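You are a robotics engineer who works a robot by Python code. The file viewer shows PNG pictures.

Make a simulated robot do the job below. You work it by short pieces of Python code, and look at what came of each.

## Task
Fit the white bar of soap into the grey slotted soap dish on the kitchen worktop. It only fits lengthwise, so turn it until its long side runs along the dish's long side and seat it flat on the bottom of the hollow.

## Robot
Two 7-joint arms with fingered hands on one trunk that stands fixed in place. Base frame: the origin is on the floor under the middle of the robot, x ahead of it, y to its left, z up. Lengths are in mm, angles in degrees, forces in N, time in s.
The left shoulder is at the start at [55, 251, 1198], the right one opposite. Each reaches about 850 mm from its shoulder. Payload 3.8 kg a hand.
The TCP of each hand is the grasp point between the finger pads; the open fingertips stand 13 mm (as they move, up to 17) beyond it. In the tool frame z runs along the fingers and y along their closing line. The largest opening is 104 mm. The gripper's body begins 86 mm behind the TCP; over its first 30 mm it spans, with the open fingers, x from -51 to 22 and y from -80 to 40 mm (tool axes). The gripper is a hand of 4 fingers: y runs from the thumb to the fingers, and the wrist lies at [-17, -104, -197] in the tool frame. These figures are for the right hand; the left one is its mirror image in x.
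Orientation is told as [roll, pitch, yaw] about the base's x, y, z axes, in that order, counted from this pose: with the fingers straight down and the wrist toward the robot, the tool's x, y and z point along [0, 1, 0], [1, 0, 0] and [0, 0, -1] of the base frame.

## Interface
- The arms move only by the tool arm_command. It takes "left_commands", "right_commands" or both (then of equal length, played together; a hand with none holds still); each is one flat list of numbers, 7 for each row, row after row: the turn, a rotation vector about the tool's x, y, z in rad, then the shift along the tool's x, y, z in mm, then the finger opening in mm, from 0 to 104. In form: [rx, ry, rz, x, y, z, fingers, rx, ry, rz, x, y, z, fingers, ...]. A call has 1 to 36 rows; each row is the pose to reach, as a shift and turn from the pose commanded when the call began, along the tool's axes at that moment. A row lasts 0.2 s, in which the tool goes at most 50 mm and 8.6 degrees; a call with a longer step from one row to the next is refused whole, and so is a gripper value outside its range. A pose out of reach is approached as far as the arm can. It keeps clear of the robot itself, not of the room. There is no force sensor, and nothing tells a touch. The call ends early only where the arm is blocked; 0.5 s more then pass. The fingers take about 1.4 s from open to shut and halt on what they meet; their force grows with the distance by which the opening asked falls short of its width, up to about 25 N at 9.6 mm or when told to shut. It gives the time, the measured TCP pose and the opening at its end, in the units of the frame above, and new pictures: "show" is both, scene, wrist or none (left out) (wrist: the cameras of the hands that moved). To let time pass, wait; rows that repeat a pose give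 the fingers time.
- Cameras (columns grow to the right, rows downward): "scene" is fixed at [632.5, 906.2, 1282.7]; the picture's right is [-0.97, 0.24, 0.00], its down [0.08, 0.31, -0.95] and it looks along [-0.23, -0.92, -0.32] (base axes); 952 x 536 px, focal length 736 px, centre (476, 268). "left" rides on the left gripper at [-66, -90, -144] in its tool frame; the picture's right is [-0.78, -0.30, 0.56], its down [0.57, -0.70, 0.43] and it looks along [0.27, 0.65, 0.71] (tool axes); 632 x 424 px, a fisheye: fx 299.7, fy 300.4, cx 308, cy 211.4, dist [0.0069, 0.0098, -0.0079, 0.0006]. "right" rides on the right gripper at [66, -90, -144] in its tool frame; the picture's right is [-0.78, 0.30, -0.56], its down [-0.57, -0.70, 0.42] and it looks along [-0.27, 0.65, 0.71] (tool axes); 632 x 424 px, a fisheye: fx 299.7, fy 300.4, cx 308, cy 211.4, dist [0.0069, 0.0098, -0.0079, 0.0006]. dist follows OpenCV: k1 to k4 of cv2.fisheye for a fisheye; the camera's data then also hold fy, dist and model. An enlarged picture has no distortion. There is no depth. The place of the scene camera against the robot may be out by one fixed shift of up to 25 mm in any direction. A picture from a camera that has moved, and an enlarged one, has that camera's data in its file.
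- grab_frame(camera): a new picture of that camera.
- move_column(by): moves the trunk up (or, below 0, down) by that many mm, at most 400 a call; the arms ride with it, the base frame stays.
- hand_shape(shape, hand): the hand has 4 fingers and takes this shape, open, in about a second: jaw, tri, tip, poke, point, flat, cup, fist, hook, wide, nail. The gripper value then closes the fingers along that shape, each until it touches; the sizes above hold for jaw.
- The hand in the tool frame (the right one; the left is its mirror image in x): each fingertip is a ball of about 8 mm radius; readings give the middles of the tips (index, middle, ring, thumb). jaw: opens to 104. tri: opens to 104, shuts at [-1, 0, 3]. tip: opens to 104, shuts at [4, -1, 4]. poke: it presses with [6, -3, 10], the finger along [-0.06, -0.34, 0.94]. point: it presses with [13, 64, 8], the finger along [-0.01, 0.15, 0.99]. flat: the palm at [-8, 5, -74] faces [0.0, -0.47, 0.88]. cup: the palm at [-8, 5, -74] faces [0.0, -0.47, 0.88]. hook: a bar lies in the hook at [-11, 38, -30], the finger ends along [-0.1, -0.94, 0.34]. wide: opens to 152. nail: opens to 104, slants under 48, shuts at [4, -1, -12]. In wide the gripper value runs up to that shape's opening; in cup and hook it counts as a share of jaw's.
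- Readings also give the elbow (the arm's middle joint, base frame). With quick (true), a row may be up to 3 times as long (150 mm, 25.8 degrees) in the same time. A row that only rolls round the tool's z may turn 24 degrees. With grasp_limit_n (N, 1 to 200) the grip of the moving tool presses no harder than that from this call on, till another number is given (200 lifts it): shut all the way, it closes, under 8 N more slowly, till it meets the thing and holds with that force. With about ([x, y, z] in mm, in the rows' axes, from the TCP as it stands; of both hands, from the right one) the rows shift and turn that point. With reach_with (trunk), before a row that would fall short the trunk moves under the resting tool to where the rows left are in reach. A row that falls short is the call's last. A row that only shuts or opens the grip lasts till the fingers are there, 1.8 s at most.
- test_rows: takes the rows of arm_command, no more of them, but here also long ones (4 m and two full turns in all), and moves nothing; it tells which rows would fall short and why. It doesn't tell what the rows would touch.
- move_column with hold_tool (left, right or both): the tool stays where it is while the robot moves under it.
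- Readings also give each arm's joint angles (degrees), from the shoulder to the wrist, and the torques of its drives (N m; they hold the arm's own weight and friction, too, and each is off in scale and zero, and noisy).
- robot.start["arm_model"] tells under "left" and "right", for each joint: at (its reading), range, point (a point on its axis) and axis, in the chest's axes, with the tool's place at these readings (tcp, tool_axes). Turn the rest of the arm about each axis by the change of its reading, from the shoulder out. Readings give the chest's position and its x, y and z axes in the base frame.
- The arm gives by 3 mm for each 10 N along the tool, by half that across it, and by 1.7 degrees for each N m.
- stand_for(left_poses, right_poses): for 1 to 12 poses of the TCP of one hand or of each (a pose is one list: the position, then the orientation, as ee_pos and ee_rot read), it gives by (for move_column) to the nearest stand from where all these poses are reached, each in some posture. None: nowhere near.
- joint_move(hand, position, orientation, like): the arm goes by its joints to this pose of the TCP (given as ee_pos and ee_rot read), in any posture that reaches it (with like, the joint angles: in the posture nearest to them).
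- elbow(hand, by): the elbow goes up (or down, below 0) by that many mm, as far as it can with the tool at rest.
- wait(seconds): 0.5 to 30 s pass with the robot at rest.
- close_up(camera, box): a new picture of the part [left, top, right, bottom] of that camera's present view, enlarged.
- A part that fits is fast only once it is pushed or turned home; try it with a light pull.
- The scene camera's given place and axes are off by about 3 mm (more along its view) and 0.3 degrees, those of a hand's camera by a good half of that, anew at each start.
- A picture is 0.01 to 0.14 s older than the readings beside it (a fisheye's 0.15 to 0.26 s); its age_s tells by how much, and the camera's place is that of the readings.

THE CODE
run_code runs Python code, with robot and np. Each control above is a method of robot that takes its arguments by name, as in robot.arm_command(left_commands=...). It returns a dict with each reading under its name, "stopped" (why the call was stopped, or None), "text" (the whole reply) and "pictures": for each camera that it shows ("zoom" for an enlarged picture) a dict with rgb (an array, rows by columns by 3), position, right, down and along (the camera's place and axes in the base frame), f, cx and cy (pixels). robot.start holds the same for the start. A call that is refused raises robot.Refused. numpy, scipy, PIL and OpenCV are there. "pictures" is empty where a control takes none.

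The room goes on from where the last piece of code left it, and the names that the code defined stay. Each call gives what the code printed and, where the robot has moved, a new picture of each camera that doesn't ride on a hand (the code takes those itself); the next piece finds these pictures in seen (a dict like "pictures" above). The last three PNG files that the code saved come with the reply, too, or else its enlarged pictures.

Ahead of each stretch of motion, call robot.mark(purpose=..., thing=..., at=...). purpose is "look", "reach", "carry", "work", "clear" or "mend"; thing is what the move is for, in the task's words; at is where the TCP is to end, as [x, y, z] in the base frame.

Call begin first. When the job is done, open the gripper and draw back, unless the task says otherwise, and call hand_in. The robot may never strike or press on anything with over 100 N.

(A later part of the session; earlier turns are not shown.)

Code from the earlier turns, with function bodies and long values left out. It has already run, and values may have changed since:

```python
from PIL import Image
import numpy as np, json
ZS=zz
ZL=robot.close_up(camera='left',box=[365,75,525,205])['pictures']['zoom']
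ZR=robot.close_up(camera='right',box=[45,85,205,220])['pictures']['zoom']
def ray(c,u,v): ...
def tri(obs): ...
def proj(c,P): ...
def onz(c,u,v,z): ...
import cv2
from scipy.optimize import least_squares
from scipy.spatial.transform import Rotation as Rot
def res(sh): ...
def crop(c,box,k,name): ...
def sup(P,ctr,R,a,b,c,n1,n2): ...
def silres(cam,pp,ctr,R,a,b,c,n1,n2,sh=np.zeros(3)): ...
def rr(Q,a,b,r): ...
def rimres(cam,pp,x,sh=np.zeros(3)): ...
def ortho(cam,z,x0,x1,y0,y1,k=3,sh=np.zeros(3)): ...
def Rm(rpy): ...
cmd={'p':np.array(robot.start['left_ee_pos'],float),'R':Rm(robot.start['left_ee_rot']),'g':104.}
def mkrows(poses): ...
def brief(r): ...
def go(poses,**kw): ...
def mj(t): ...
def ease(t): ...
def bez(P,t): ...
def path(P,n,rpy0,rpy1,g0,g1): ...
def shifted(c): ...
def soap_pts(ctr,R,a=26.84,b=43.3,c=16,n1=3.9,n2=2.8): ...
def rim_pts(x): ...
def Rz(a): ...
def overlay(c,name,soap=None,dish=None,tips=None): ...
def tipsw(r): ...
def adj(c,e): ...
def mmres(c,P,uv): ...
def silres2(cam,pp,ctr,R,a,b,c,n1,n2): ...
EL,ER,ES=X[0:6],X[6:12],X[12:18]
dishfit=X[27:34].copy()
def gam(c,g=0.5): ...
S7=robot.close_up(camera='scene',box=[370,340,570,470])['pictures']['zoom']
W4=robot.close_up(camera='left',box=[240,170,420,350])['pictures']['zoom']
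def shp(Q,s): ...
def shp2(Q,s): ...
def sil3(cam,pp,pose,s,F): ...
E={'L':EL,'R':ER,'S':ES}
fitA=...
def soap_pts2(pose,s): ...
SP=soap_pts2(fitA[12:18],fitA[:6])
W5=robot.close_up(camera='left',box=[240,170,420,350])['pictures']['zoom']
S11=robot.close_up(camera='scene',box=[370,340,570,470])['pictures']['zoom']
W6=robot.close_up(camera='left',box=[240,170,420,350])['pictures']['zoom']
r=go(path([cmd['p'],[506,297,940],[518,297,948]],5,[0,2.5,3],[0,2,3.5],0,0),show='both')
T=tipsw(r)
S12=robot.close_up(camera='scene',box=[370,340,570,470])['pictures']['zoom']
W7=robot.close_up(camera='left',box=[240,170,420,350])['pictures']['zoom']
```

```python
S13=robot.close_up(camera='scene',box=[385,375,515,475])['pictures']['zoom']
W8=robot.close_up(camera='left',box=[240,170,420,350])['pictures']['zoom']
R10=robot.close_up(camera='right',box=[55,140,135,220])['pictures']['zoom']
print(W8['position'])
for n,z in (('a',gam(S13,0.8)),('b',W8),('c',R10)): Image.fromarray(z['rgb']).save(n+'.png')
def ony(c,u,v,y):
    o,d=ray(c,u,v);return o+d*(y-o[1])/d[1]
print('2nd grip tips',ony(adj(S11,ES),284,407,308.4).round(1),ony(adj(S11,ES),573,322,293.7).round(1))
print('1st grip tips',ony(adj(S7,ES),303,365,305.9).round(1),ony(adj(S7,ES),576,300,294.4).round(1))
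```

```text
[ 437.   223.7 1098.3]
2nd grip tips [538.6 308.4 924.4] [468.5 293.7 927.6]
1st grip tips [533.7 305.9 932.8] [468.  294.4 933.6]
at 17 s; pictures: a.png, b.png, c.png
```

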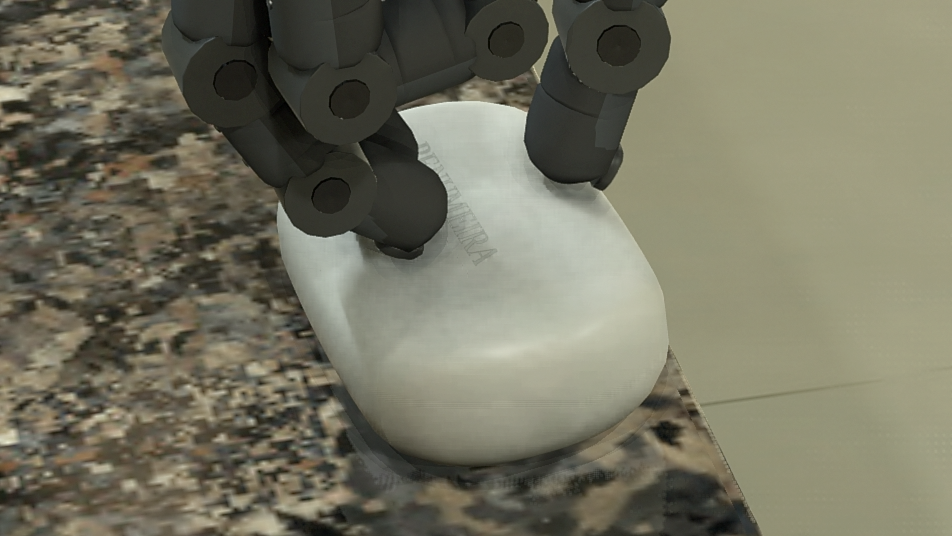

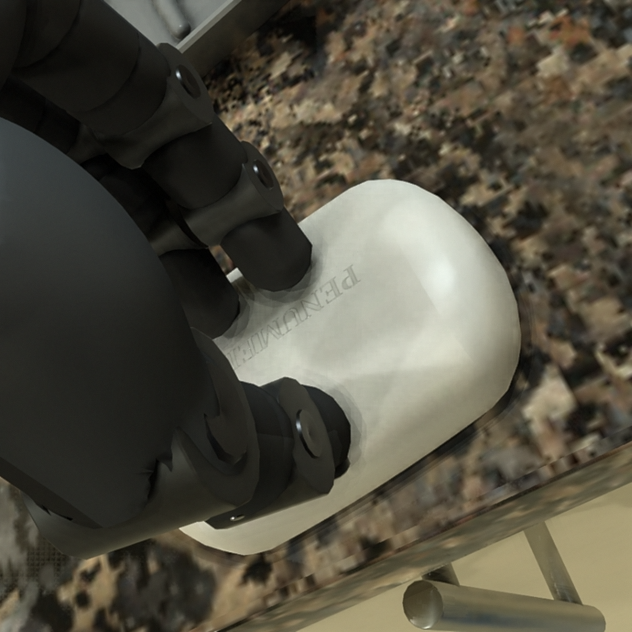

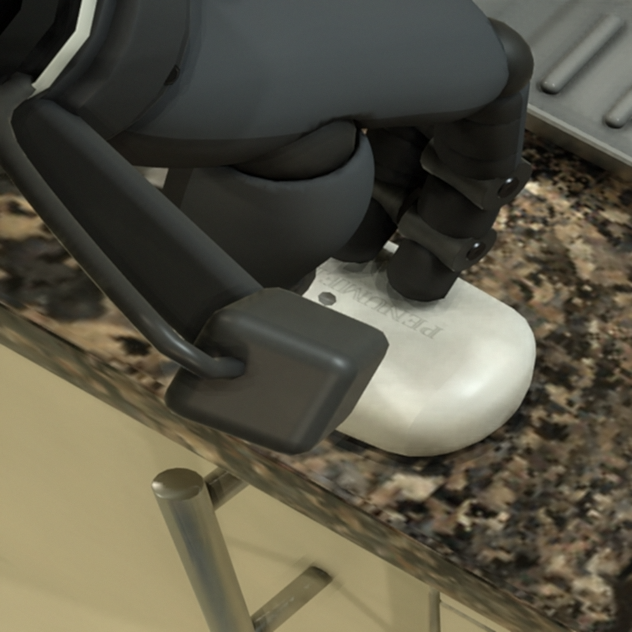

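```python
s13=[(277,230),(285,265),(310,325),(340,385),(365,425),(390,450),(430,464),(470,466),(520,460),(570,445),(615,423),(645,393),(665,360),(668,335),(663,293),(650,262),(625,222),(605,194),(400,109),(440,102),(480,102),(520,109)]
w8=[(300,223),(340,196),(365,182),(390,180),(415,186),(450,207),(485,240),(508,280),(520,325),(519,362),(511,388),(495,406),(440,440),(380,477),(320,515),(275,546),(250,555),(220,550),(195,538)]
r10=[(460,278),(500,300),(522,318),(534,345),(533,375),(520,405),(495,430),(460,448),(420,456),(385,452),(345,434)]
Lt=fitA[18:27].reshape(3,3);shape=fitA[:6]
def fitpose(sils,lets,p0,verbose=True):
    def rs(x):
        p=x[:6];out=[x[6:9]/1.5];R=Rot.from_euler('xyz',p[3:6],degrees=True).as_matrix()
        def cam(k,c):
            c=adj(c,E[k])
            if k=='L': c['position']=c['position']+x[6:9]
            return c
        for k,c,pp in sils: out.append(sil3(cam(k,c),pp,p,shape,shp))
        for i,k,c,uv in lets: out.append(2*mmres(cam(k,c),p[:3]+R@Lt[i],uv))
        return np.concatenate(out)
    o=least_squares(rs,np.r_[p0,0,0,0]);print(o.x.round(1),o.fun.std().round(2));return o.x
pz=fitpose([('S',S13,s13),('L',W8,w8),('R',R10,r10)],[(0,'S',S13,(497,249)),(1,'L',W8,(359,281)),(2,'L',W8,(352,266)),(1,'R',R10,(430,338)),(2,'R',R10,(441,328))],[515,295,926,0,5,5])
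for W in (W5,W8):
  for box in [(545,590,215,260),(490,540,205,240)]:
    for A in (adj(ZR,ER),adj(ZL,EL)):
        best=[]
        B=adj(W,EL)
        for z in np.arange(906,918,0.5):
            a=cv2.GaussianBlur(ortho(A,z,*box).mean(-1),(0,0),2);b=cv2.GaussianBlur(ortho(B,z,*box).mean(-1),(0,0),2)
            m=(b>0)&(a>0)
            best.append((float(np.corrcoef(a[m],b[m])[0,1].round(3)),float(z)))
        print(box,sorted(best)[-1])
# scene camera against the right camera
SS=robot.close_up(camera='scene',box=[340,330,560,536])['pictures']['zoom']
for box in [(490,570,350,400)]:
    best=[]
    for z in np.arange(906,918,0.5):
        a=cv2.GaussianBlur(ortho(adj(ZR,ER),z,*box).mean(-1),(0,0),2);b=cv2.GaussianBlur(ortho(adj(ZS,ES),z,*box).mean(-1),(0,0),2)
        m=(b>0)&(a>0);best.append((float(np.corrcoef(a[m],b[m])[0,1].round(3)),float(z)))
    print('scene',sorted(best)[-2:])
Image.fromarray(gam(S11,0.6)['rgb']).crop((150,300,450,536)).resize((1200,944),Image.BICUBIC).save('a.png')
```

```text
[513.6 295.4 926.6  -0.9   6.8   6.7  -1.   -0.3   2.3] 0.75
(545, 590, 215, 260) (0.27, 909.0)
(545, 590, 215, 260) (0.136, 912.5)
(490, 540, 205, 240) (0.437, 908.5)
(490, 540, 205, 240) (-0.051, 913.0)
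(545, 590, 215, 260) (0.858, 909.0)
(545, 590, 215, 260) (0.7, 913.0)
(490, 540, 205, 240) (0.422, 913.0)
(490, 540, 205, 240) (-0.268, 912.5)
scene [(0.941, 912.0), (0.975, 911.5)]
at 17 s; pictures: a.png
```

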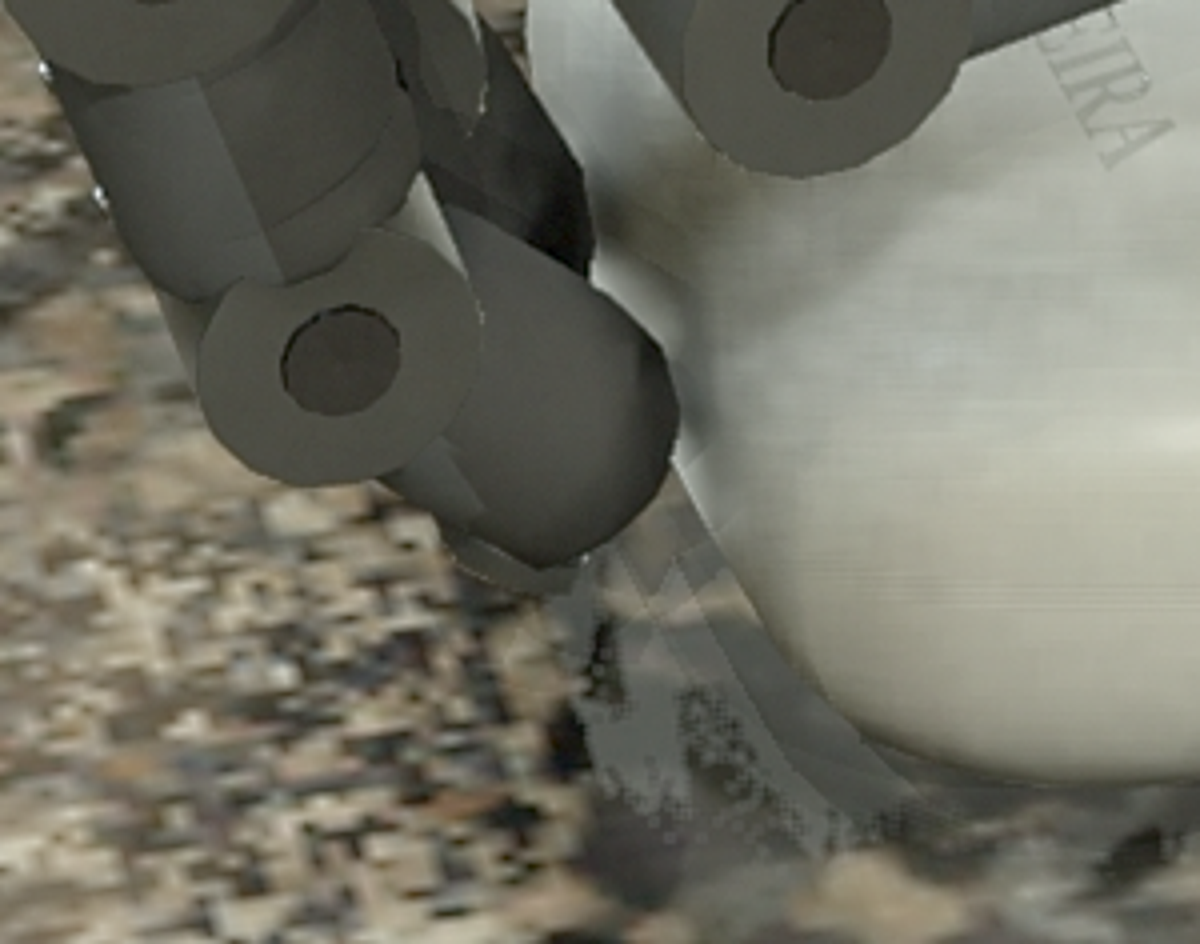

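```python
print('knuckles at 2nd grip',ony(adj(S11,ES),357,310,334.5).round(1),ony(adj(S11,ES),475,263,333).round(1))
robot.mark(purpose='mend',thing='white bar of soap',at=[516,297,923])
zs=[948.5,948.5,947.5,943,936,929,924.5,923]
ps=[([518-2*min(1,(i+1)/4),297,z],[0,2-0.7*min(1,(i+1)/4),3.5+3.2*min(1,(i+1)/4)],74) for i,z in enumerate(zs)]
r=go(ps,show='both')
T=tipsw(r);print(T.round(1))
SP=soap_pts2(pz[:6],shape)
S14=robot.close_up(camera='scene',box=[360,350,540,470])['pictures']['zoom']
W9=robot.close_up(camera='left',box=[240,170,420,350])['pictures']['zoom']
overlay(gam(adj(S14,ES),0.7),'a.png',SP,None,T);overlay(gam(adj(W9,EL),0.7),'b.png',SP,None,T)
```

```text
knuckles at 2nd grip [526.8 334.5 961.4] [501.  333.  968.2]
stopped None
time 18.5
left_ee_pos [514.4, 295.6, 924.0]
left_ee_rot [-0.3, 1.6, 6.5]
left_gripper_width 75.0
left_shape tri
left_fingertips [[-10.7, 45.1, 3.8], [11.8, 45.1, 4.6], [30.5, -7.6, -54.7], [-0.3, -45.7, 2.8]]
left_joint angles [-53.3, 128.2, 36.0, 118.8, 50.4, -48.0, 91.1]
left_joint torques [13.11, 3.22, 6.43, -1.33, -0.86, -0.04, 0.15]
left_elbow [250.7, 489.8, 1288.1]
chest position [39.5, 1.5, 1198.7]
[[560.3 290.  919. ]
 [557.7 312.4 918.1]
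 [504.9 325.5 978.7]
 [469.  290.1 922.5]]
at 18 s; pictures: scene, a.png, b.png
```

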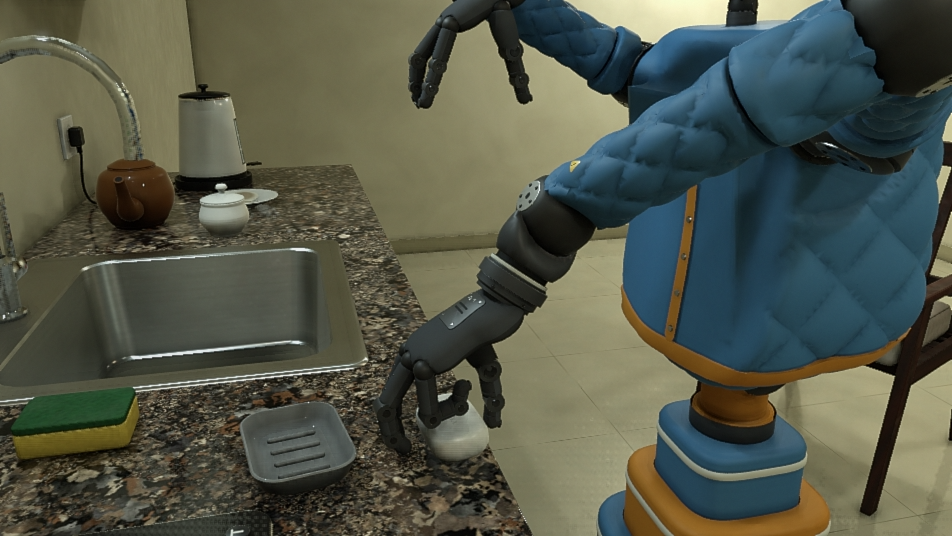

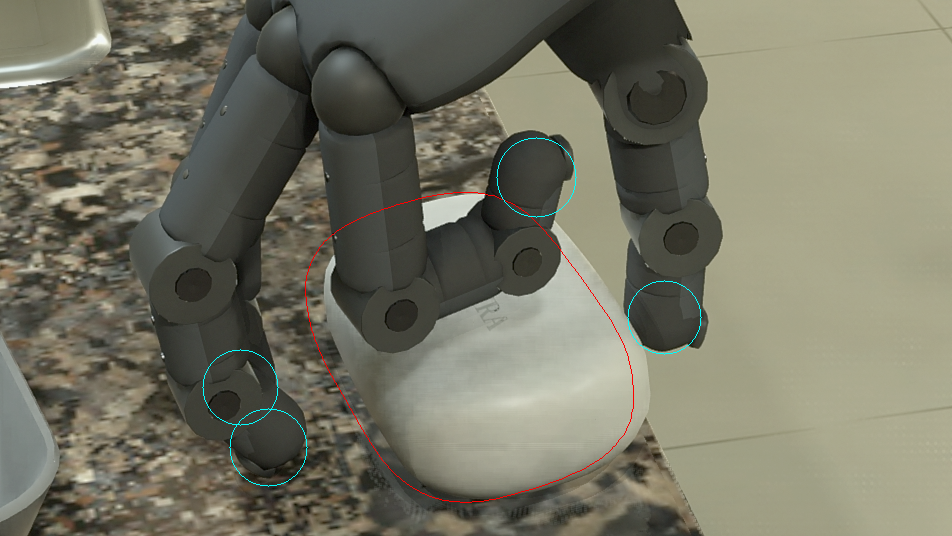

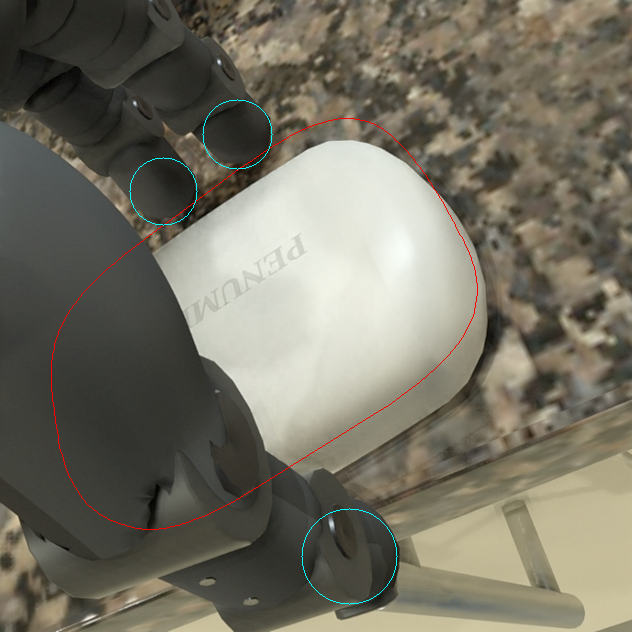

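```python
S15=robot.close_up(camera='scene',box=[375,420,455,470])['pictures']['zoom']
R11=robot.close_up(camera='right',box=[70,140,140,210])['pictures']['zoom']
Image.fromarray(gam(S15,0.55)['rgb']).save('a.png');overlay(gam(adj(R11,ER),0.6),'b.png',None,None,T)
print(ony(adj(S14,ES),268,436,312.4).round(1),ony(adj(S14,ES),662,311,290.1).round(1))
```

```text
[557.7 312.4 920.5] [469.4 290.1 924.1]
at 18 s; pictures: a.png, b.png
```

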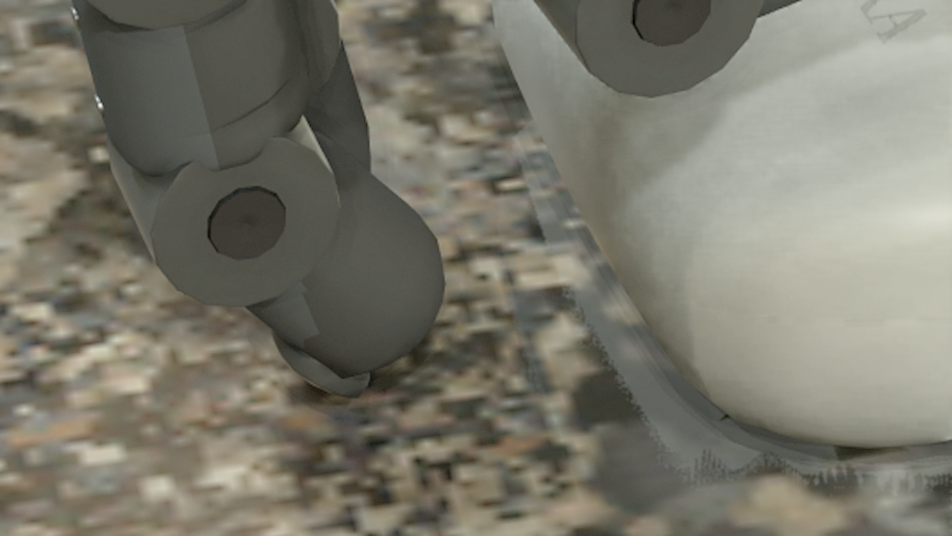

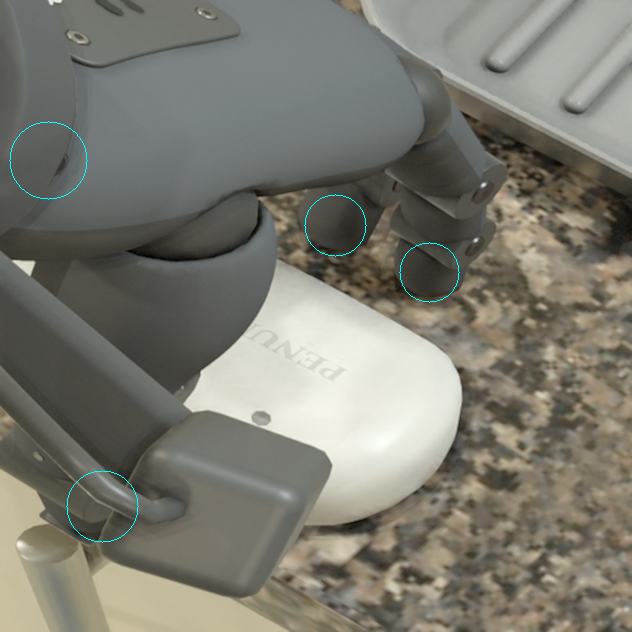

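```python
r=go([(cmd['p'],[0,1.3,6.7],0)],grasp_limit_n=20,show='both')
T=tipsw(r);print(T.round(1));rg=r
S16=robot.close_up(camera='scene',box=[360,350,540,470])['pictures']['zoom']
W10=robot.close_up(camera='left',box=[240,170,420,350])['pictures']['zoom']
overlay(gam(adj(S16,ES),0.7),'a.png',SP,None,T);overlay(gam(adj(W10,EL),0.7),'b.png',SP,None,T)
```

```text
stopped None
time 20.0
left_ee_pos [514.3, 295.5, 923.9]
left_ee_rot [-0.3, 1.7, 6.5]
left_gripper_width 49.2
left_shape tri
left_fingertips [[-9.9, 30.8, 4.4], [10.8, 30.8, 3.5], [30.9, -7.6, -56.5], [-0.5, -34.8, 3.0]]
left_joint angles [-53.3, 128.2, 36.0, 118.8, 50.4, -48.1, 91.1]
left_joint torques [13.23, 2.33, 6.21, -1.32, -1.02, 0.12, 0.12]
left_elbow [250.7, 489.8, 1288.1]
chest position [39.5, 1.4, 1198.7]
[[545.9 289.1 918.6]
 [543.6 309.7 919.4]
 [504.9 325.8 980.4]
 [479.7 291.  921.9]]
at 20 s; pictures: scene, a.png, b.png
```

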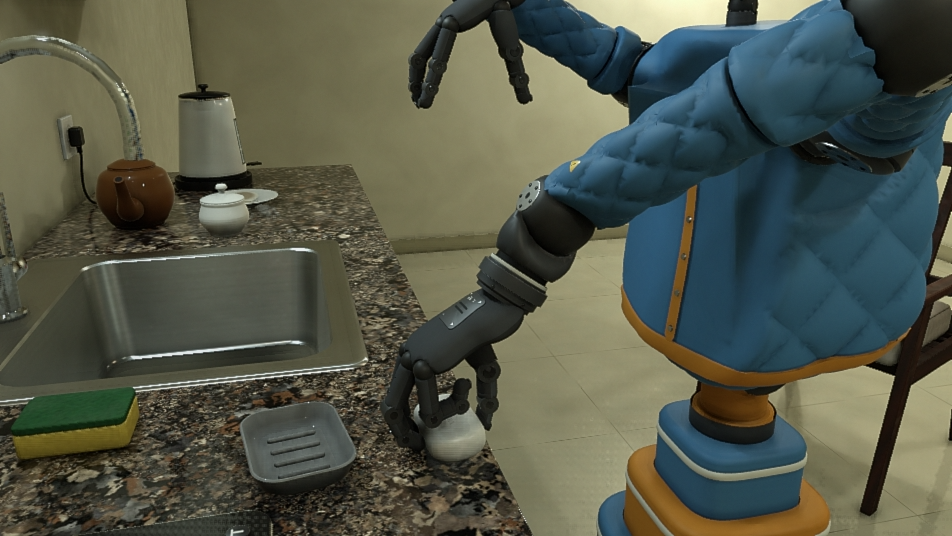

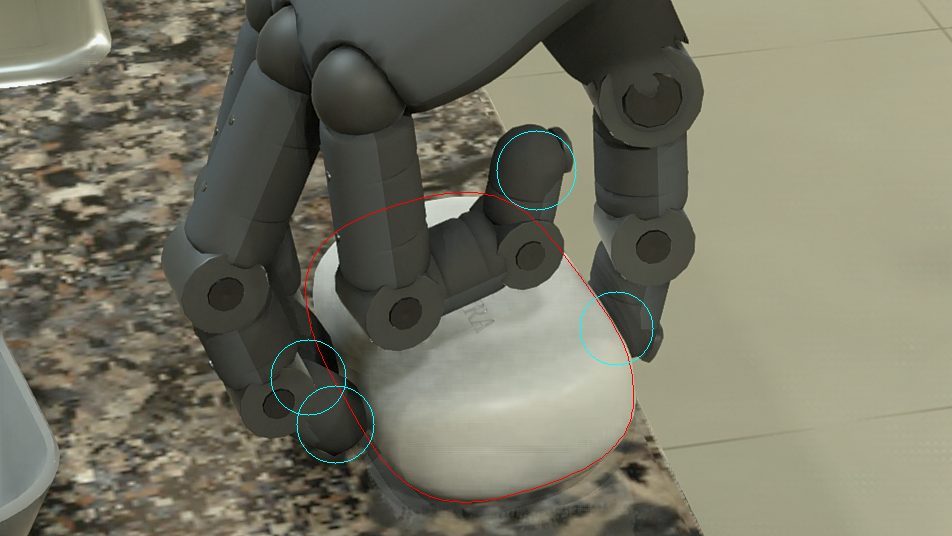

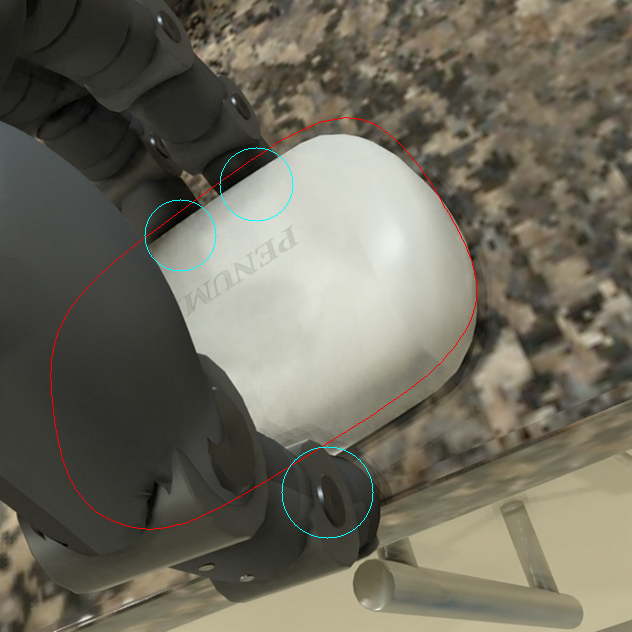

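```python
robot.mark(purpose='carry',thing='white bar of soap',at=[653,296,940])
r=go(path([cmd['p'],[516,297,936],[524,297,943]],6,[0,1.3,6.7],[0,1.0,7],0,0),show='both')
T=tipsw(r);print(T.round(1))
S17=robot.close_up(camera='scene',box=[350,340,530,470])['pictures']['zoom']
W11=robot.close_up(camera='left',box=[240,170,420,350])['pictures']['zoom']
overlay(gam(adj(S17,ES),0.7),'a.png',None,None,T);overlay(gam(adj(W11,EL),0.7),'b.png',None,None,T)
```

```text
stopped None
time 21.5
left_ee_pos [521.9, 295.8, 943.8]
left_ee_rot [0.0, 1.1, 7.1]
left_gripper_width 44.4
left_shape tri
left_fingertips [[-9.0, 29.4, 4.2], [11.1, 30.6, 3.5], [29.6, -5.6, -63.4], [-0.1, -34.6, 3.3]]
left_joint angles [-50.6, 128.7, 36.2, 118.4, 53.8, -48.8, 89.1]
left_joint torques [13.88, 3.0, 6.35, -1.47, -0.79, 0.15, 0.07]
left_elbow [244.4, 490.9, 1297.7]
chest position [39.6, 1.4, 1198.7]
[[ 552.1  290.5  939. ]
 [ 550.8  310.6  939.7]
 [ 513.9  324.6 1007.3]
 [ 487.5  291.4  941.2]]
at 21 s; pictures: scene, a.png, b.png
```

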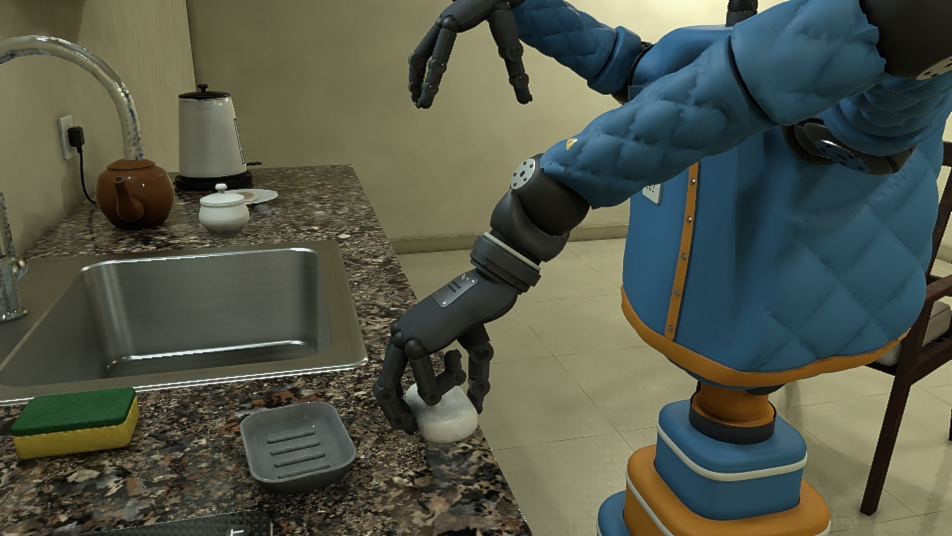

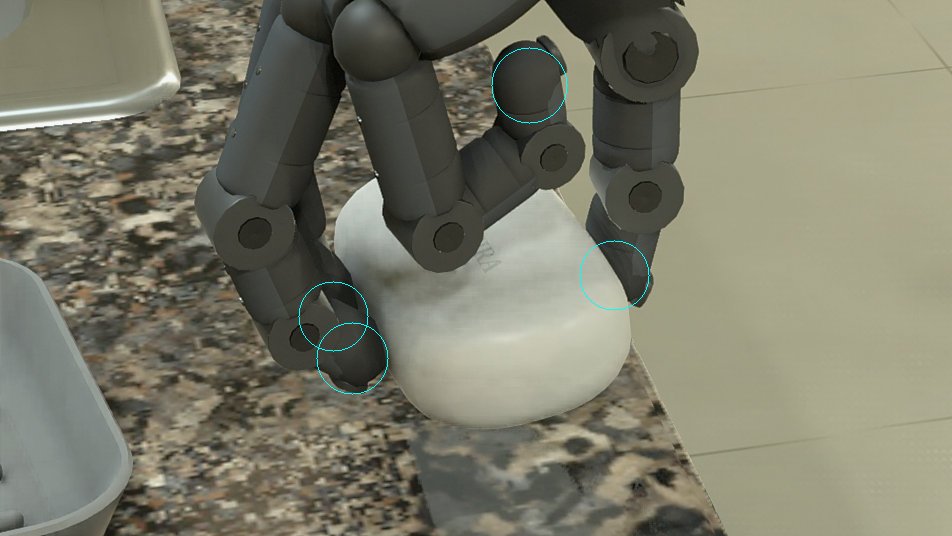

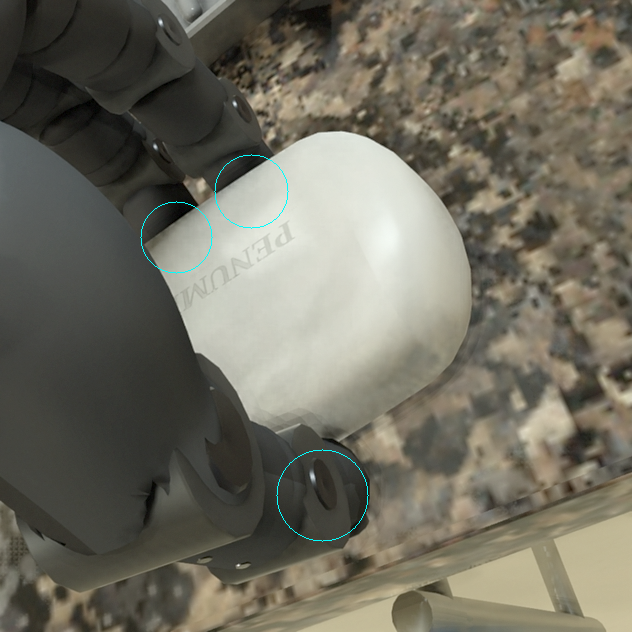

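```python
rl=r
S18=robot.close_up(camera='scene',box=[350,340,530,470])['pictures']['zoom']
W12=robot.close_up(camera='left',box=[240,170,420,350])['pictures']['zoom']
s17=[(335,250),(337,222),(352,196),(375,178),(392,380),(412,407),(440,424),(490,429),(540,420),(585,402),(615,375),(630,340),(631,310),(620,280),(600,248),(580,222),(560,194)]
w11=[(145,243),(200,207),(260,169),(295,143),(315,133),(340,131),(365,137),(400,160),(435,198),(462,240),(471,290),(467,330),(455,360),(440,378),(400,404),(345,438)]
ph=fitpose([('S',S17,s17),('L',W11,w11)],[(0,'S',S17,(500,266)),(1,'L',W11,(294,240)),(2,'L',W11,(283,224))],[520,295,947,0,8,7])
SPh=soap_pts2(ph[:6],shape)
overlay(gam(adj(S18,ES),0.7),'a.png',SPh,None,None);overlay(gam(adj(W12,EL),0.7),'b.png',SPh-ph[6:9],None,None)
Rh=Rm(rl['left_ee_rot']);print('in tool',(Rh.T@(ph[:3]-ph[6:9]-np.array(rl['left_ee_pos']))).round(1))
# dish as the wrist camera saw it from above
dw4=[(290,216),(350,175),(410,135),(435,124),(460,120),(490,125),(520,143),(570,210),(625,280),(625,452),(590,482),(500,532),(400,585),(320,627),(165,625),(145,560),(122,465)]
c=adj(W4,EL)
o=least_squares(lambda d:np.r_[rimres(c,dw4,np.r_[d[:4],dishfit[4:7]])],dishfit[:4]);print('dish from hover',o.x.round(1),o.fun.std().round(2),dishfit.round(1))
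```

```text
[519.9 296.1 945.4  -0.4   7.1   5.5  -0.2  -0.7   0.1] 0.47
in tool [ 1.2 -1.7 -1.5]
dish from hover [652.8 296.3 932.3   8.6] 0.36 [650.5 295.6 934.2   9.5  44.2  61.9  25. ]
at 21 s; pictures: a.png, b.png
```

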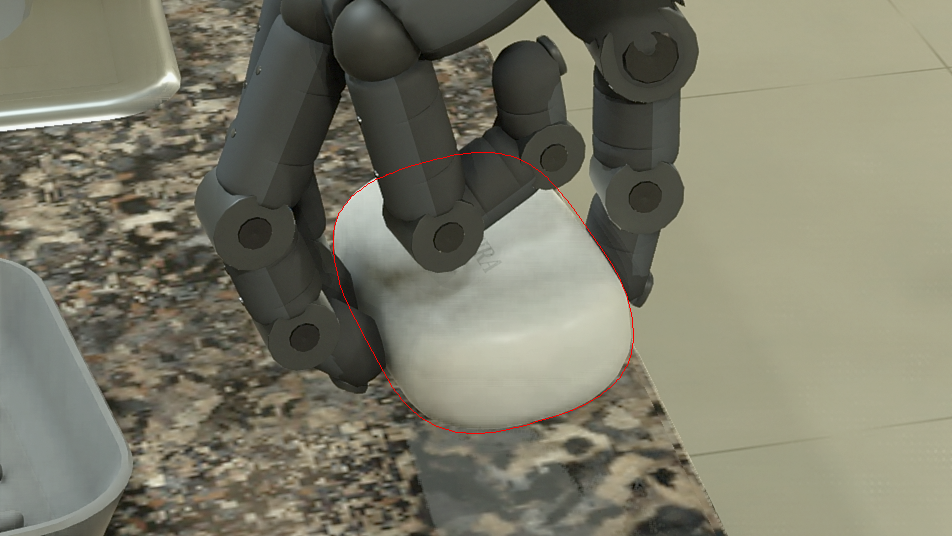

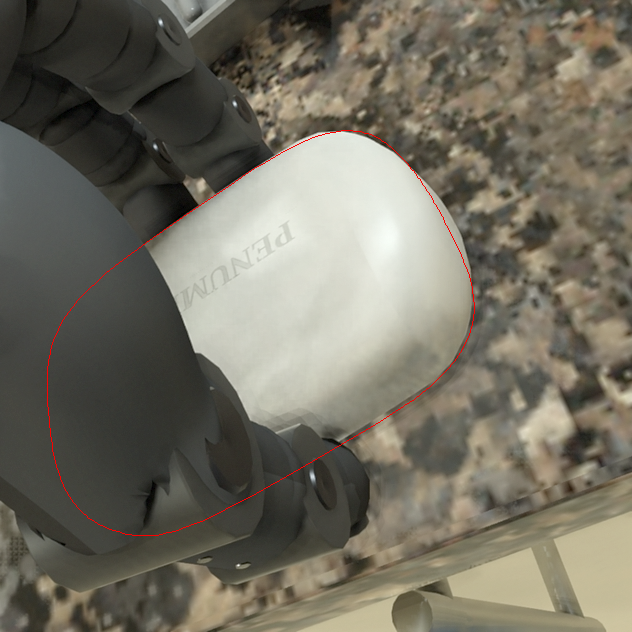

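```python
ps=path([cmd['p'],[530,297,985],[656,297,992],[656,297,960]],12,[0,1,7],[0,-10,10.8],0,0)
for p,rp,g in ps: print(p.round(0),rp.round(1),g)
print(robot.test_rows(left_commands=mkrows(ps+[([656,297,939],[0,-10,10.8],0),([640,300,1020],[0,-10,10.8],60)]))['text'])
```

```text
[525. 297. 946.] [0.  0.8 7.1] 0.0
[528. 297. 953.] [0.  0.3 7.3] 0.0
[536. 297. 961.] [ 0.  -0.6  7.6] 0.0
[550. 297. 969.] [ 0.  -1.7  8. ] 0.0
[568. 297. 975.] [ 0.  -3.1  8.4] 0.0
[587. 297. 979.] [ 0.  -4.5  8.9] 0.0
[607. 297. 980.] [ 0.  -5.9  9.4] 0.0
[626. 297. 979.] [ 0.  -7.2  9.9] 0.0
[641. 297. 975.] [ 0.  -8.4 10.2] 0.0
[652. 297. 969.] [ 0.  -9.3 10.5] 0.0
[656. 297. 963.] [ 0.  -9.8 10.7] 0.0
[656. 297. 960.] [  0.  -10.   10.8] 0.0
every row is in reach
left fingertips at the last pose, as now bent (base frame): [[670.0, 295.0, 1022.0], [666.0, 315.0, 1022.0], [617.0, 325.0, 1083.0], [606.0, 293.0, 1012.0]]
at 21 s; pictures: scene
```

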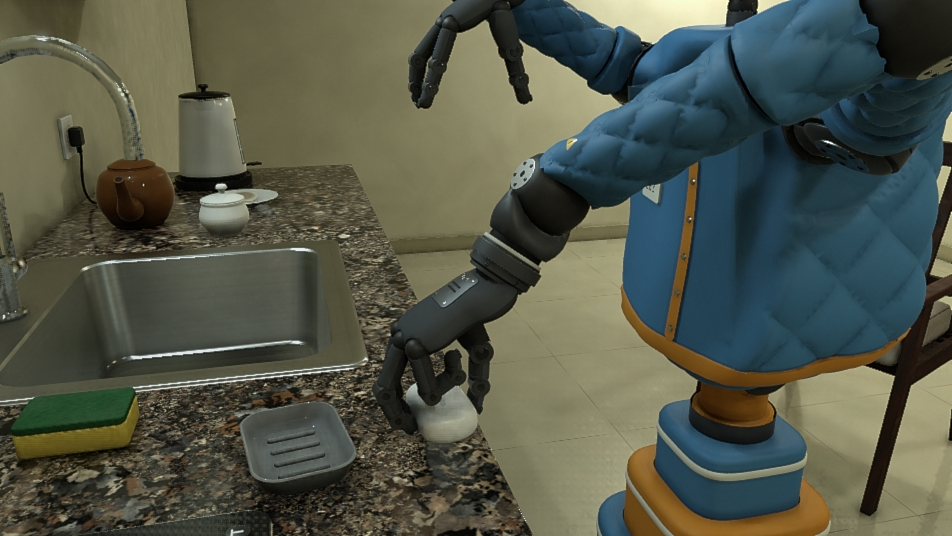

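```python
robot.mark(purpose='carry',thing='white bar of soap',at=[656,297,939])
r=go(ps,show='both')
T=tipsw(r);print(T.round(1));rh=r
S19=robot.close_up(camera='scene',box=[205,345,405,500])['pictures']['zoom']
W13=robot.close_up(camera='left',box=[240,150,450,380])['pictures']['zoom']
overlay(gam(adj(S19,ES),0.7),'a.png',None,rim_pts(dishfit),T);overlay(gam(adj(W13,EL),0.8),'b.png',None,rim_pts(dishfit),T)
```

```text
stopped None
time 24.1
left_ee_pos [655.6, 295.2, 958.8]
left_ee_rot [0.0, -10.0, 10.8]
left_gripper_width 44.4
left_shape tri
left_fingertips [[-9.0, 29.4, 4.2], [11.1, 30.6, 3.5], [29.8, -3.8, -63.9], [-0.1, -34.4, 2.5]]
left_joint angles [-60.2, 141.4, 41.8, 94.5, 49.7, -42.7, 93.5]
left_joint torques [16.93, 1.34, 6.29, -3.44, -1.08, -0.05, 0.17]
left_elbow [303.6, 437.0, 1286.3]
chest position [40.1, 1.3, 1198.7]
[[ 686.4  291.9  959.8]
 [ 683.7  311.9  960.7]
 [ 635.4  321.7 1021.1]
 [ 622.8  288.8  950.4]]
at 24 s; pictures: scene, a.png, b.png
```

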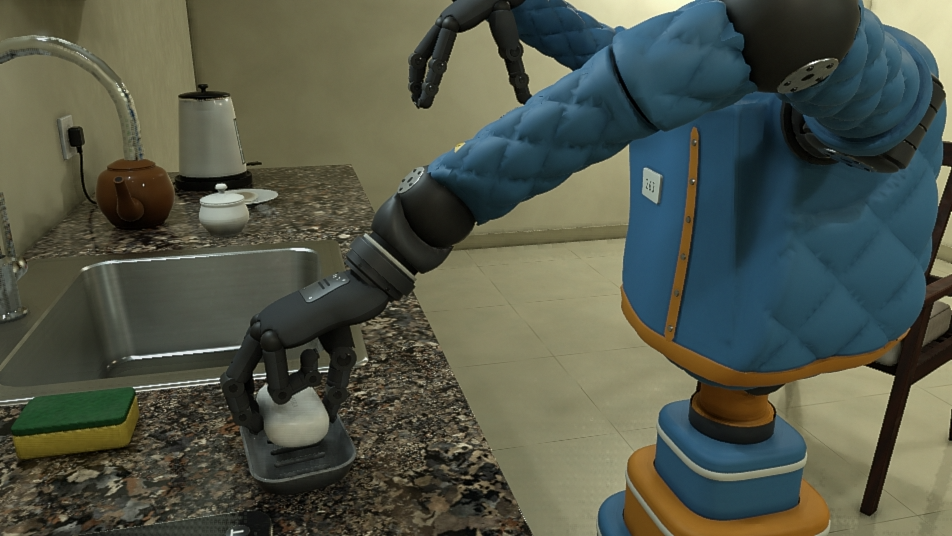

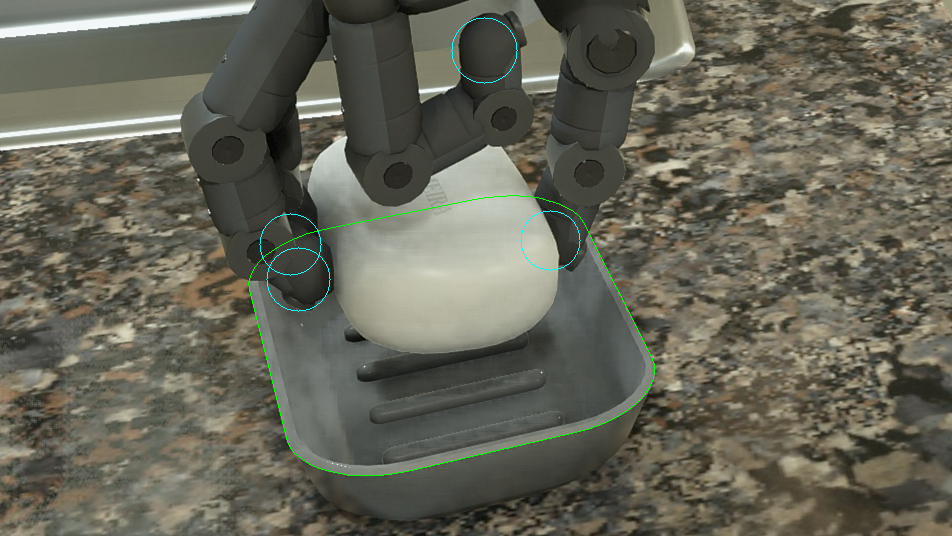

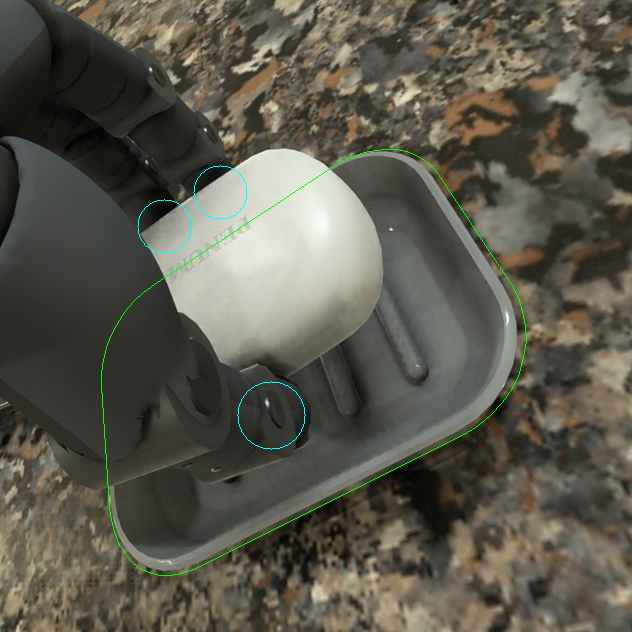

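```python
d13=[(335,169),(360,155),(385,151),(410,156),(425,170),(460,220),(495,268),(512,297),(518,330),(513,365),(495,398),(470,421),(400,457),(320,497),(240,538),(195,562),(165,570),(140,563),(120,543),(111,510)]
w13=[(140,235),(190,199),(240,163),(258,152),(280,149),(300,154),(330,173),(360,203),(378,240),(383,275),(378,305),(365,323),(330,348),(290,376)]
s19=[(308,190),(313,165),(330,145),(335,290),(345,320),(370,342),(410,352),(460,351),(510,340),(540,320),(555,295),(558,260),(548,225),(530,185),(505,150)]
def fitrel(sils,lets,rims,p0):
    def rs(x):
        p=x[:6];out=[x[6:9]/3];R=Rot.from_euler('xyz',p[3:6],degrees=True).as_matrix()
        def cam(k,c):
            c=adj(c,E[k])
            if k=='L': c['position']=c['position']+x[6:9]
            return c
        for k,c,pp in sils: out.append(sil3(cam(k,c),pp,p,shape,shp))
        for k,c,pp in rims: out.append(rimres(cam(k,c),pp,dishfit))
        for i,k,c,uv in lets: out.append(2*mmres(cam(k,c),p[:3]+R@Lt[i],uv))
        return np.concatenate(out)
    o=least_squares(rs,np.r_[p0,0,0,0]);print(o.x.round(1),o.fun.std().round(2));return o.x
pd_=fitrel([('S',S19,s19),('L',W13,w13)],[(0,'S',S19,(453,212)),(1,'L',W13,(251,227)),(2,'L',W13,(241,215))],[('L',W13,d13)],[654,296,962,0,-3,9])
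print('soap in dish axes',(Rz(dishfit[3]).T@(pd_[:3]-dishfit[:3])).round(1))
for n,uv,y in (('middle',(299,274),311.9+pd_[7]),('nail',(305,309),313+pd_[7]),('thumbnail',(584,242),291+pd_[7]),('thumbnail low',(573,270),291+pd_[7])):
    P=ony(adj(S19,ES),*uv,y);print(n,(Rz(dishfit[3]).T@(P-dishfit[:3])).round(1))
print((Rz(dishfit[3]).T@(T+pd_[6:9]-dishfit[:3]).T).T.round(1))
```

```text
[652.3 295.2 960.4  -0.9  -4.6  11.4  -1.8  -1.7   1.9] 0.59
soap in dish axes [ 1.7 -0.7 26.2]
middle [35.   8.9 26.9]
nail [34.6 10.1 17.7]
thumbnail [-36.9  -0.3  14.5]
thumbnail low [-33.7  -0.8   6.7]
[[ 32.8 -11.   27.4]
 [ 33.4   9.2  28.3]
 [-12.6  26.8  88.7]
 [-30.5  -3.5  18. ]]
at 24 s; pictures: none, as the robot has not moved
```

```python
r=go(path([cmd['p'],[656,297.5,941.5]],5,[0,-10,10.8],[0,-10,9.3],0,0),show='both')
T=tipsw(r);print(T.round(1))
S20=robot.close_up(camera='scene',box=[205,345,405,500])['pictures']['zoom']
W14=robot.close_up(camera='left',box=[240,150,450,380])['pictures']['zoom']
overlay(gam(adj(S20,ES),0.7),'a.png',None,rim_pts(dishfit),None);overlay(gam(adj(W14,EL),0.8),'b.png',None,None,None)
```

```text
stopped None
time 25.6
left_ee_pos [655.6, 296.4, 942.3]
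left_ee_rot [-0.2, -9.8, 9.5]
left_gripper_width 44.3
left_shape tri
left_fingertips [[-9.0, 29.4, 4.2], [11.1, 30.6, 3.5], [29.8, -3.8, -63.9], [-0.4, -34.6, 3.4]]
left_joint angles [-62.4, 141.0, 41.7, 94.0, 46.9, -41.1, 94.6]
left_joint torques [17.04, 1.59, 6.27, -2.66, -0.96, -0.05, 0.18]
left_elbow [307.5, 435.6, 1280.5]
chest position [40.0, 1.3, 1198.7]
[[ 686.4  292.4  943.2]
 [ 684.1  312.4  944. ]
 [ 636.2  323.6 1004.5]
 [ 622.6  290.5  933.1]]
at 26 s; pictures: scene, a.png, b.png
```

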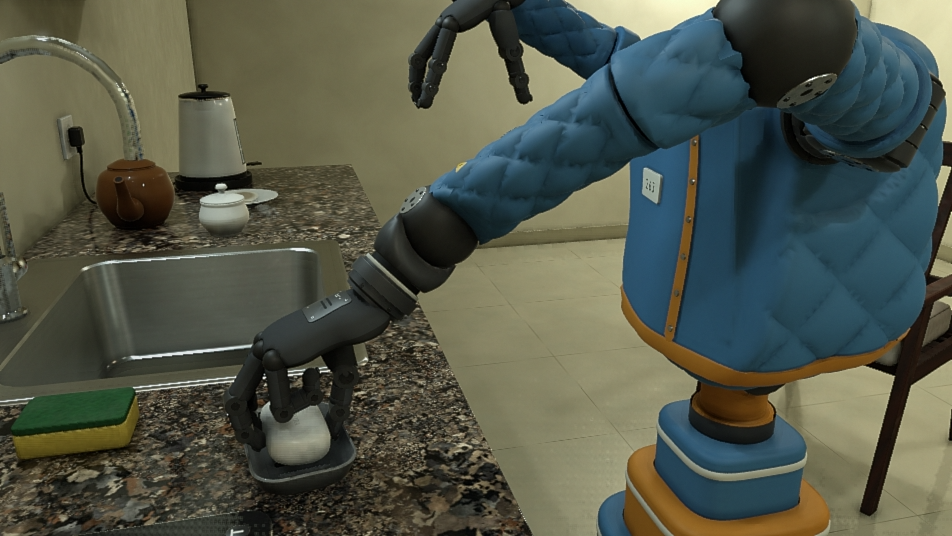

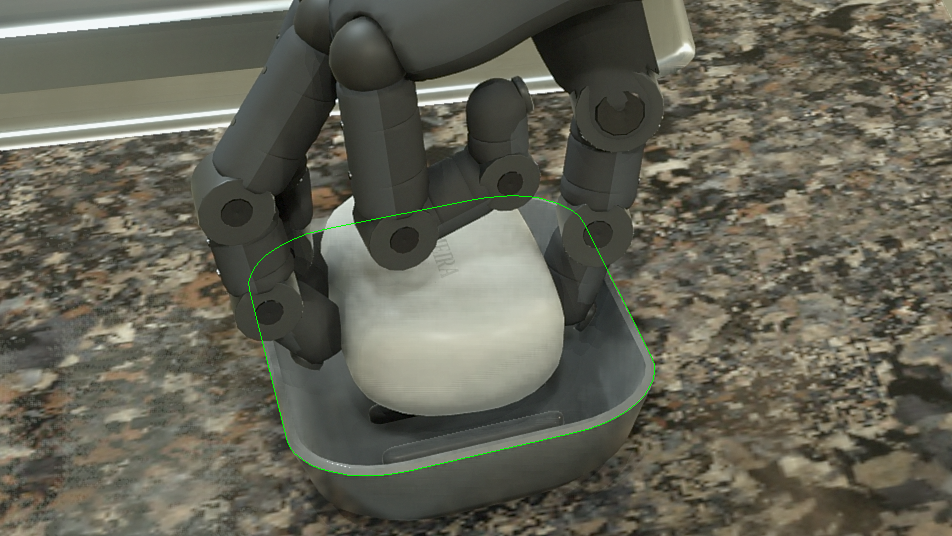

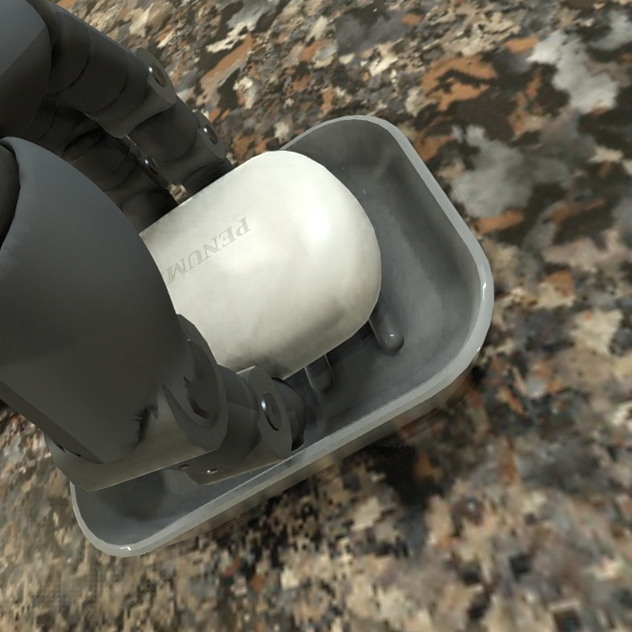

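```python
robot.mark(purpose='clear',thing='white bar of soap',at=[656,297.5,939.5])
rp=[0,-10,9.3]
r=go([([656,297.5,940.2],rp,44),([656,297.5,939.5],rp,48),([656,297.5,939.5],rp,52),([656,297.5,939.5],rp,55.5),([656,297.5,939.5],rp,59),([656,297.5,939.5],rp,59)],show='both')
T=tipsw(r);print(T.round(1))
S21=robot.close_up(camera='scene',box=[205,345,405,500])['pictures']['zoom']
W15=robot.close_up(camera='left',box=[240,150,450,380])['pictures']['zoom']
overlay(gam(adj(S21,ES),0.7),'a.png',None,rim_pts(dishfit),None);overlay(gam(adj(W15,EL),0.8),'b.png',None,None,None)
```

```text
stopped None
time 27.7
left_ee_pos [655.0, 296.1, 940.6]
left_ee_rot [-0.2, -9.7, 9.5]
left_gripper_width 61.0
left_shape tri
left_fingertips [[-10.0, 38.3, 3.9], [10.9, 37.3, 4.3], [29.9, -6.6, -54.1], [-0.1, -41.1, 3.3]]
left_joint angles [-62.6, 140.9, 41.7, 94.0, 46.7, -40.9, 94.6]
left_joint torques [15.86, 1.05, 6.14, -2.55, -0.95, -0.03, 0.2]
left_elbow [307.7, 439.8, 1272.7]
chest position [39.9, 1.3, 1198.7]
[[694.5 292.6 943.2]
 [690.2 313.  942.6]
 [634.6 323.2 992.7]
 [615.6 289.4 930.4]]
at 28 s; pictures: scene, a.png, b.png
```

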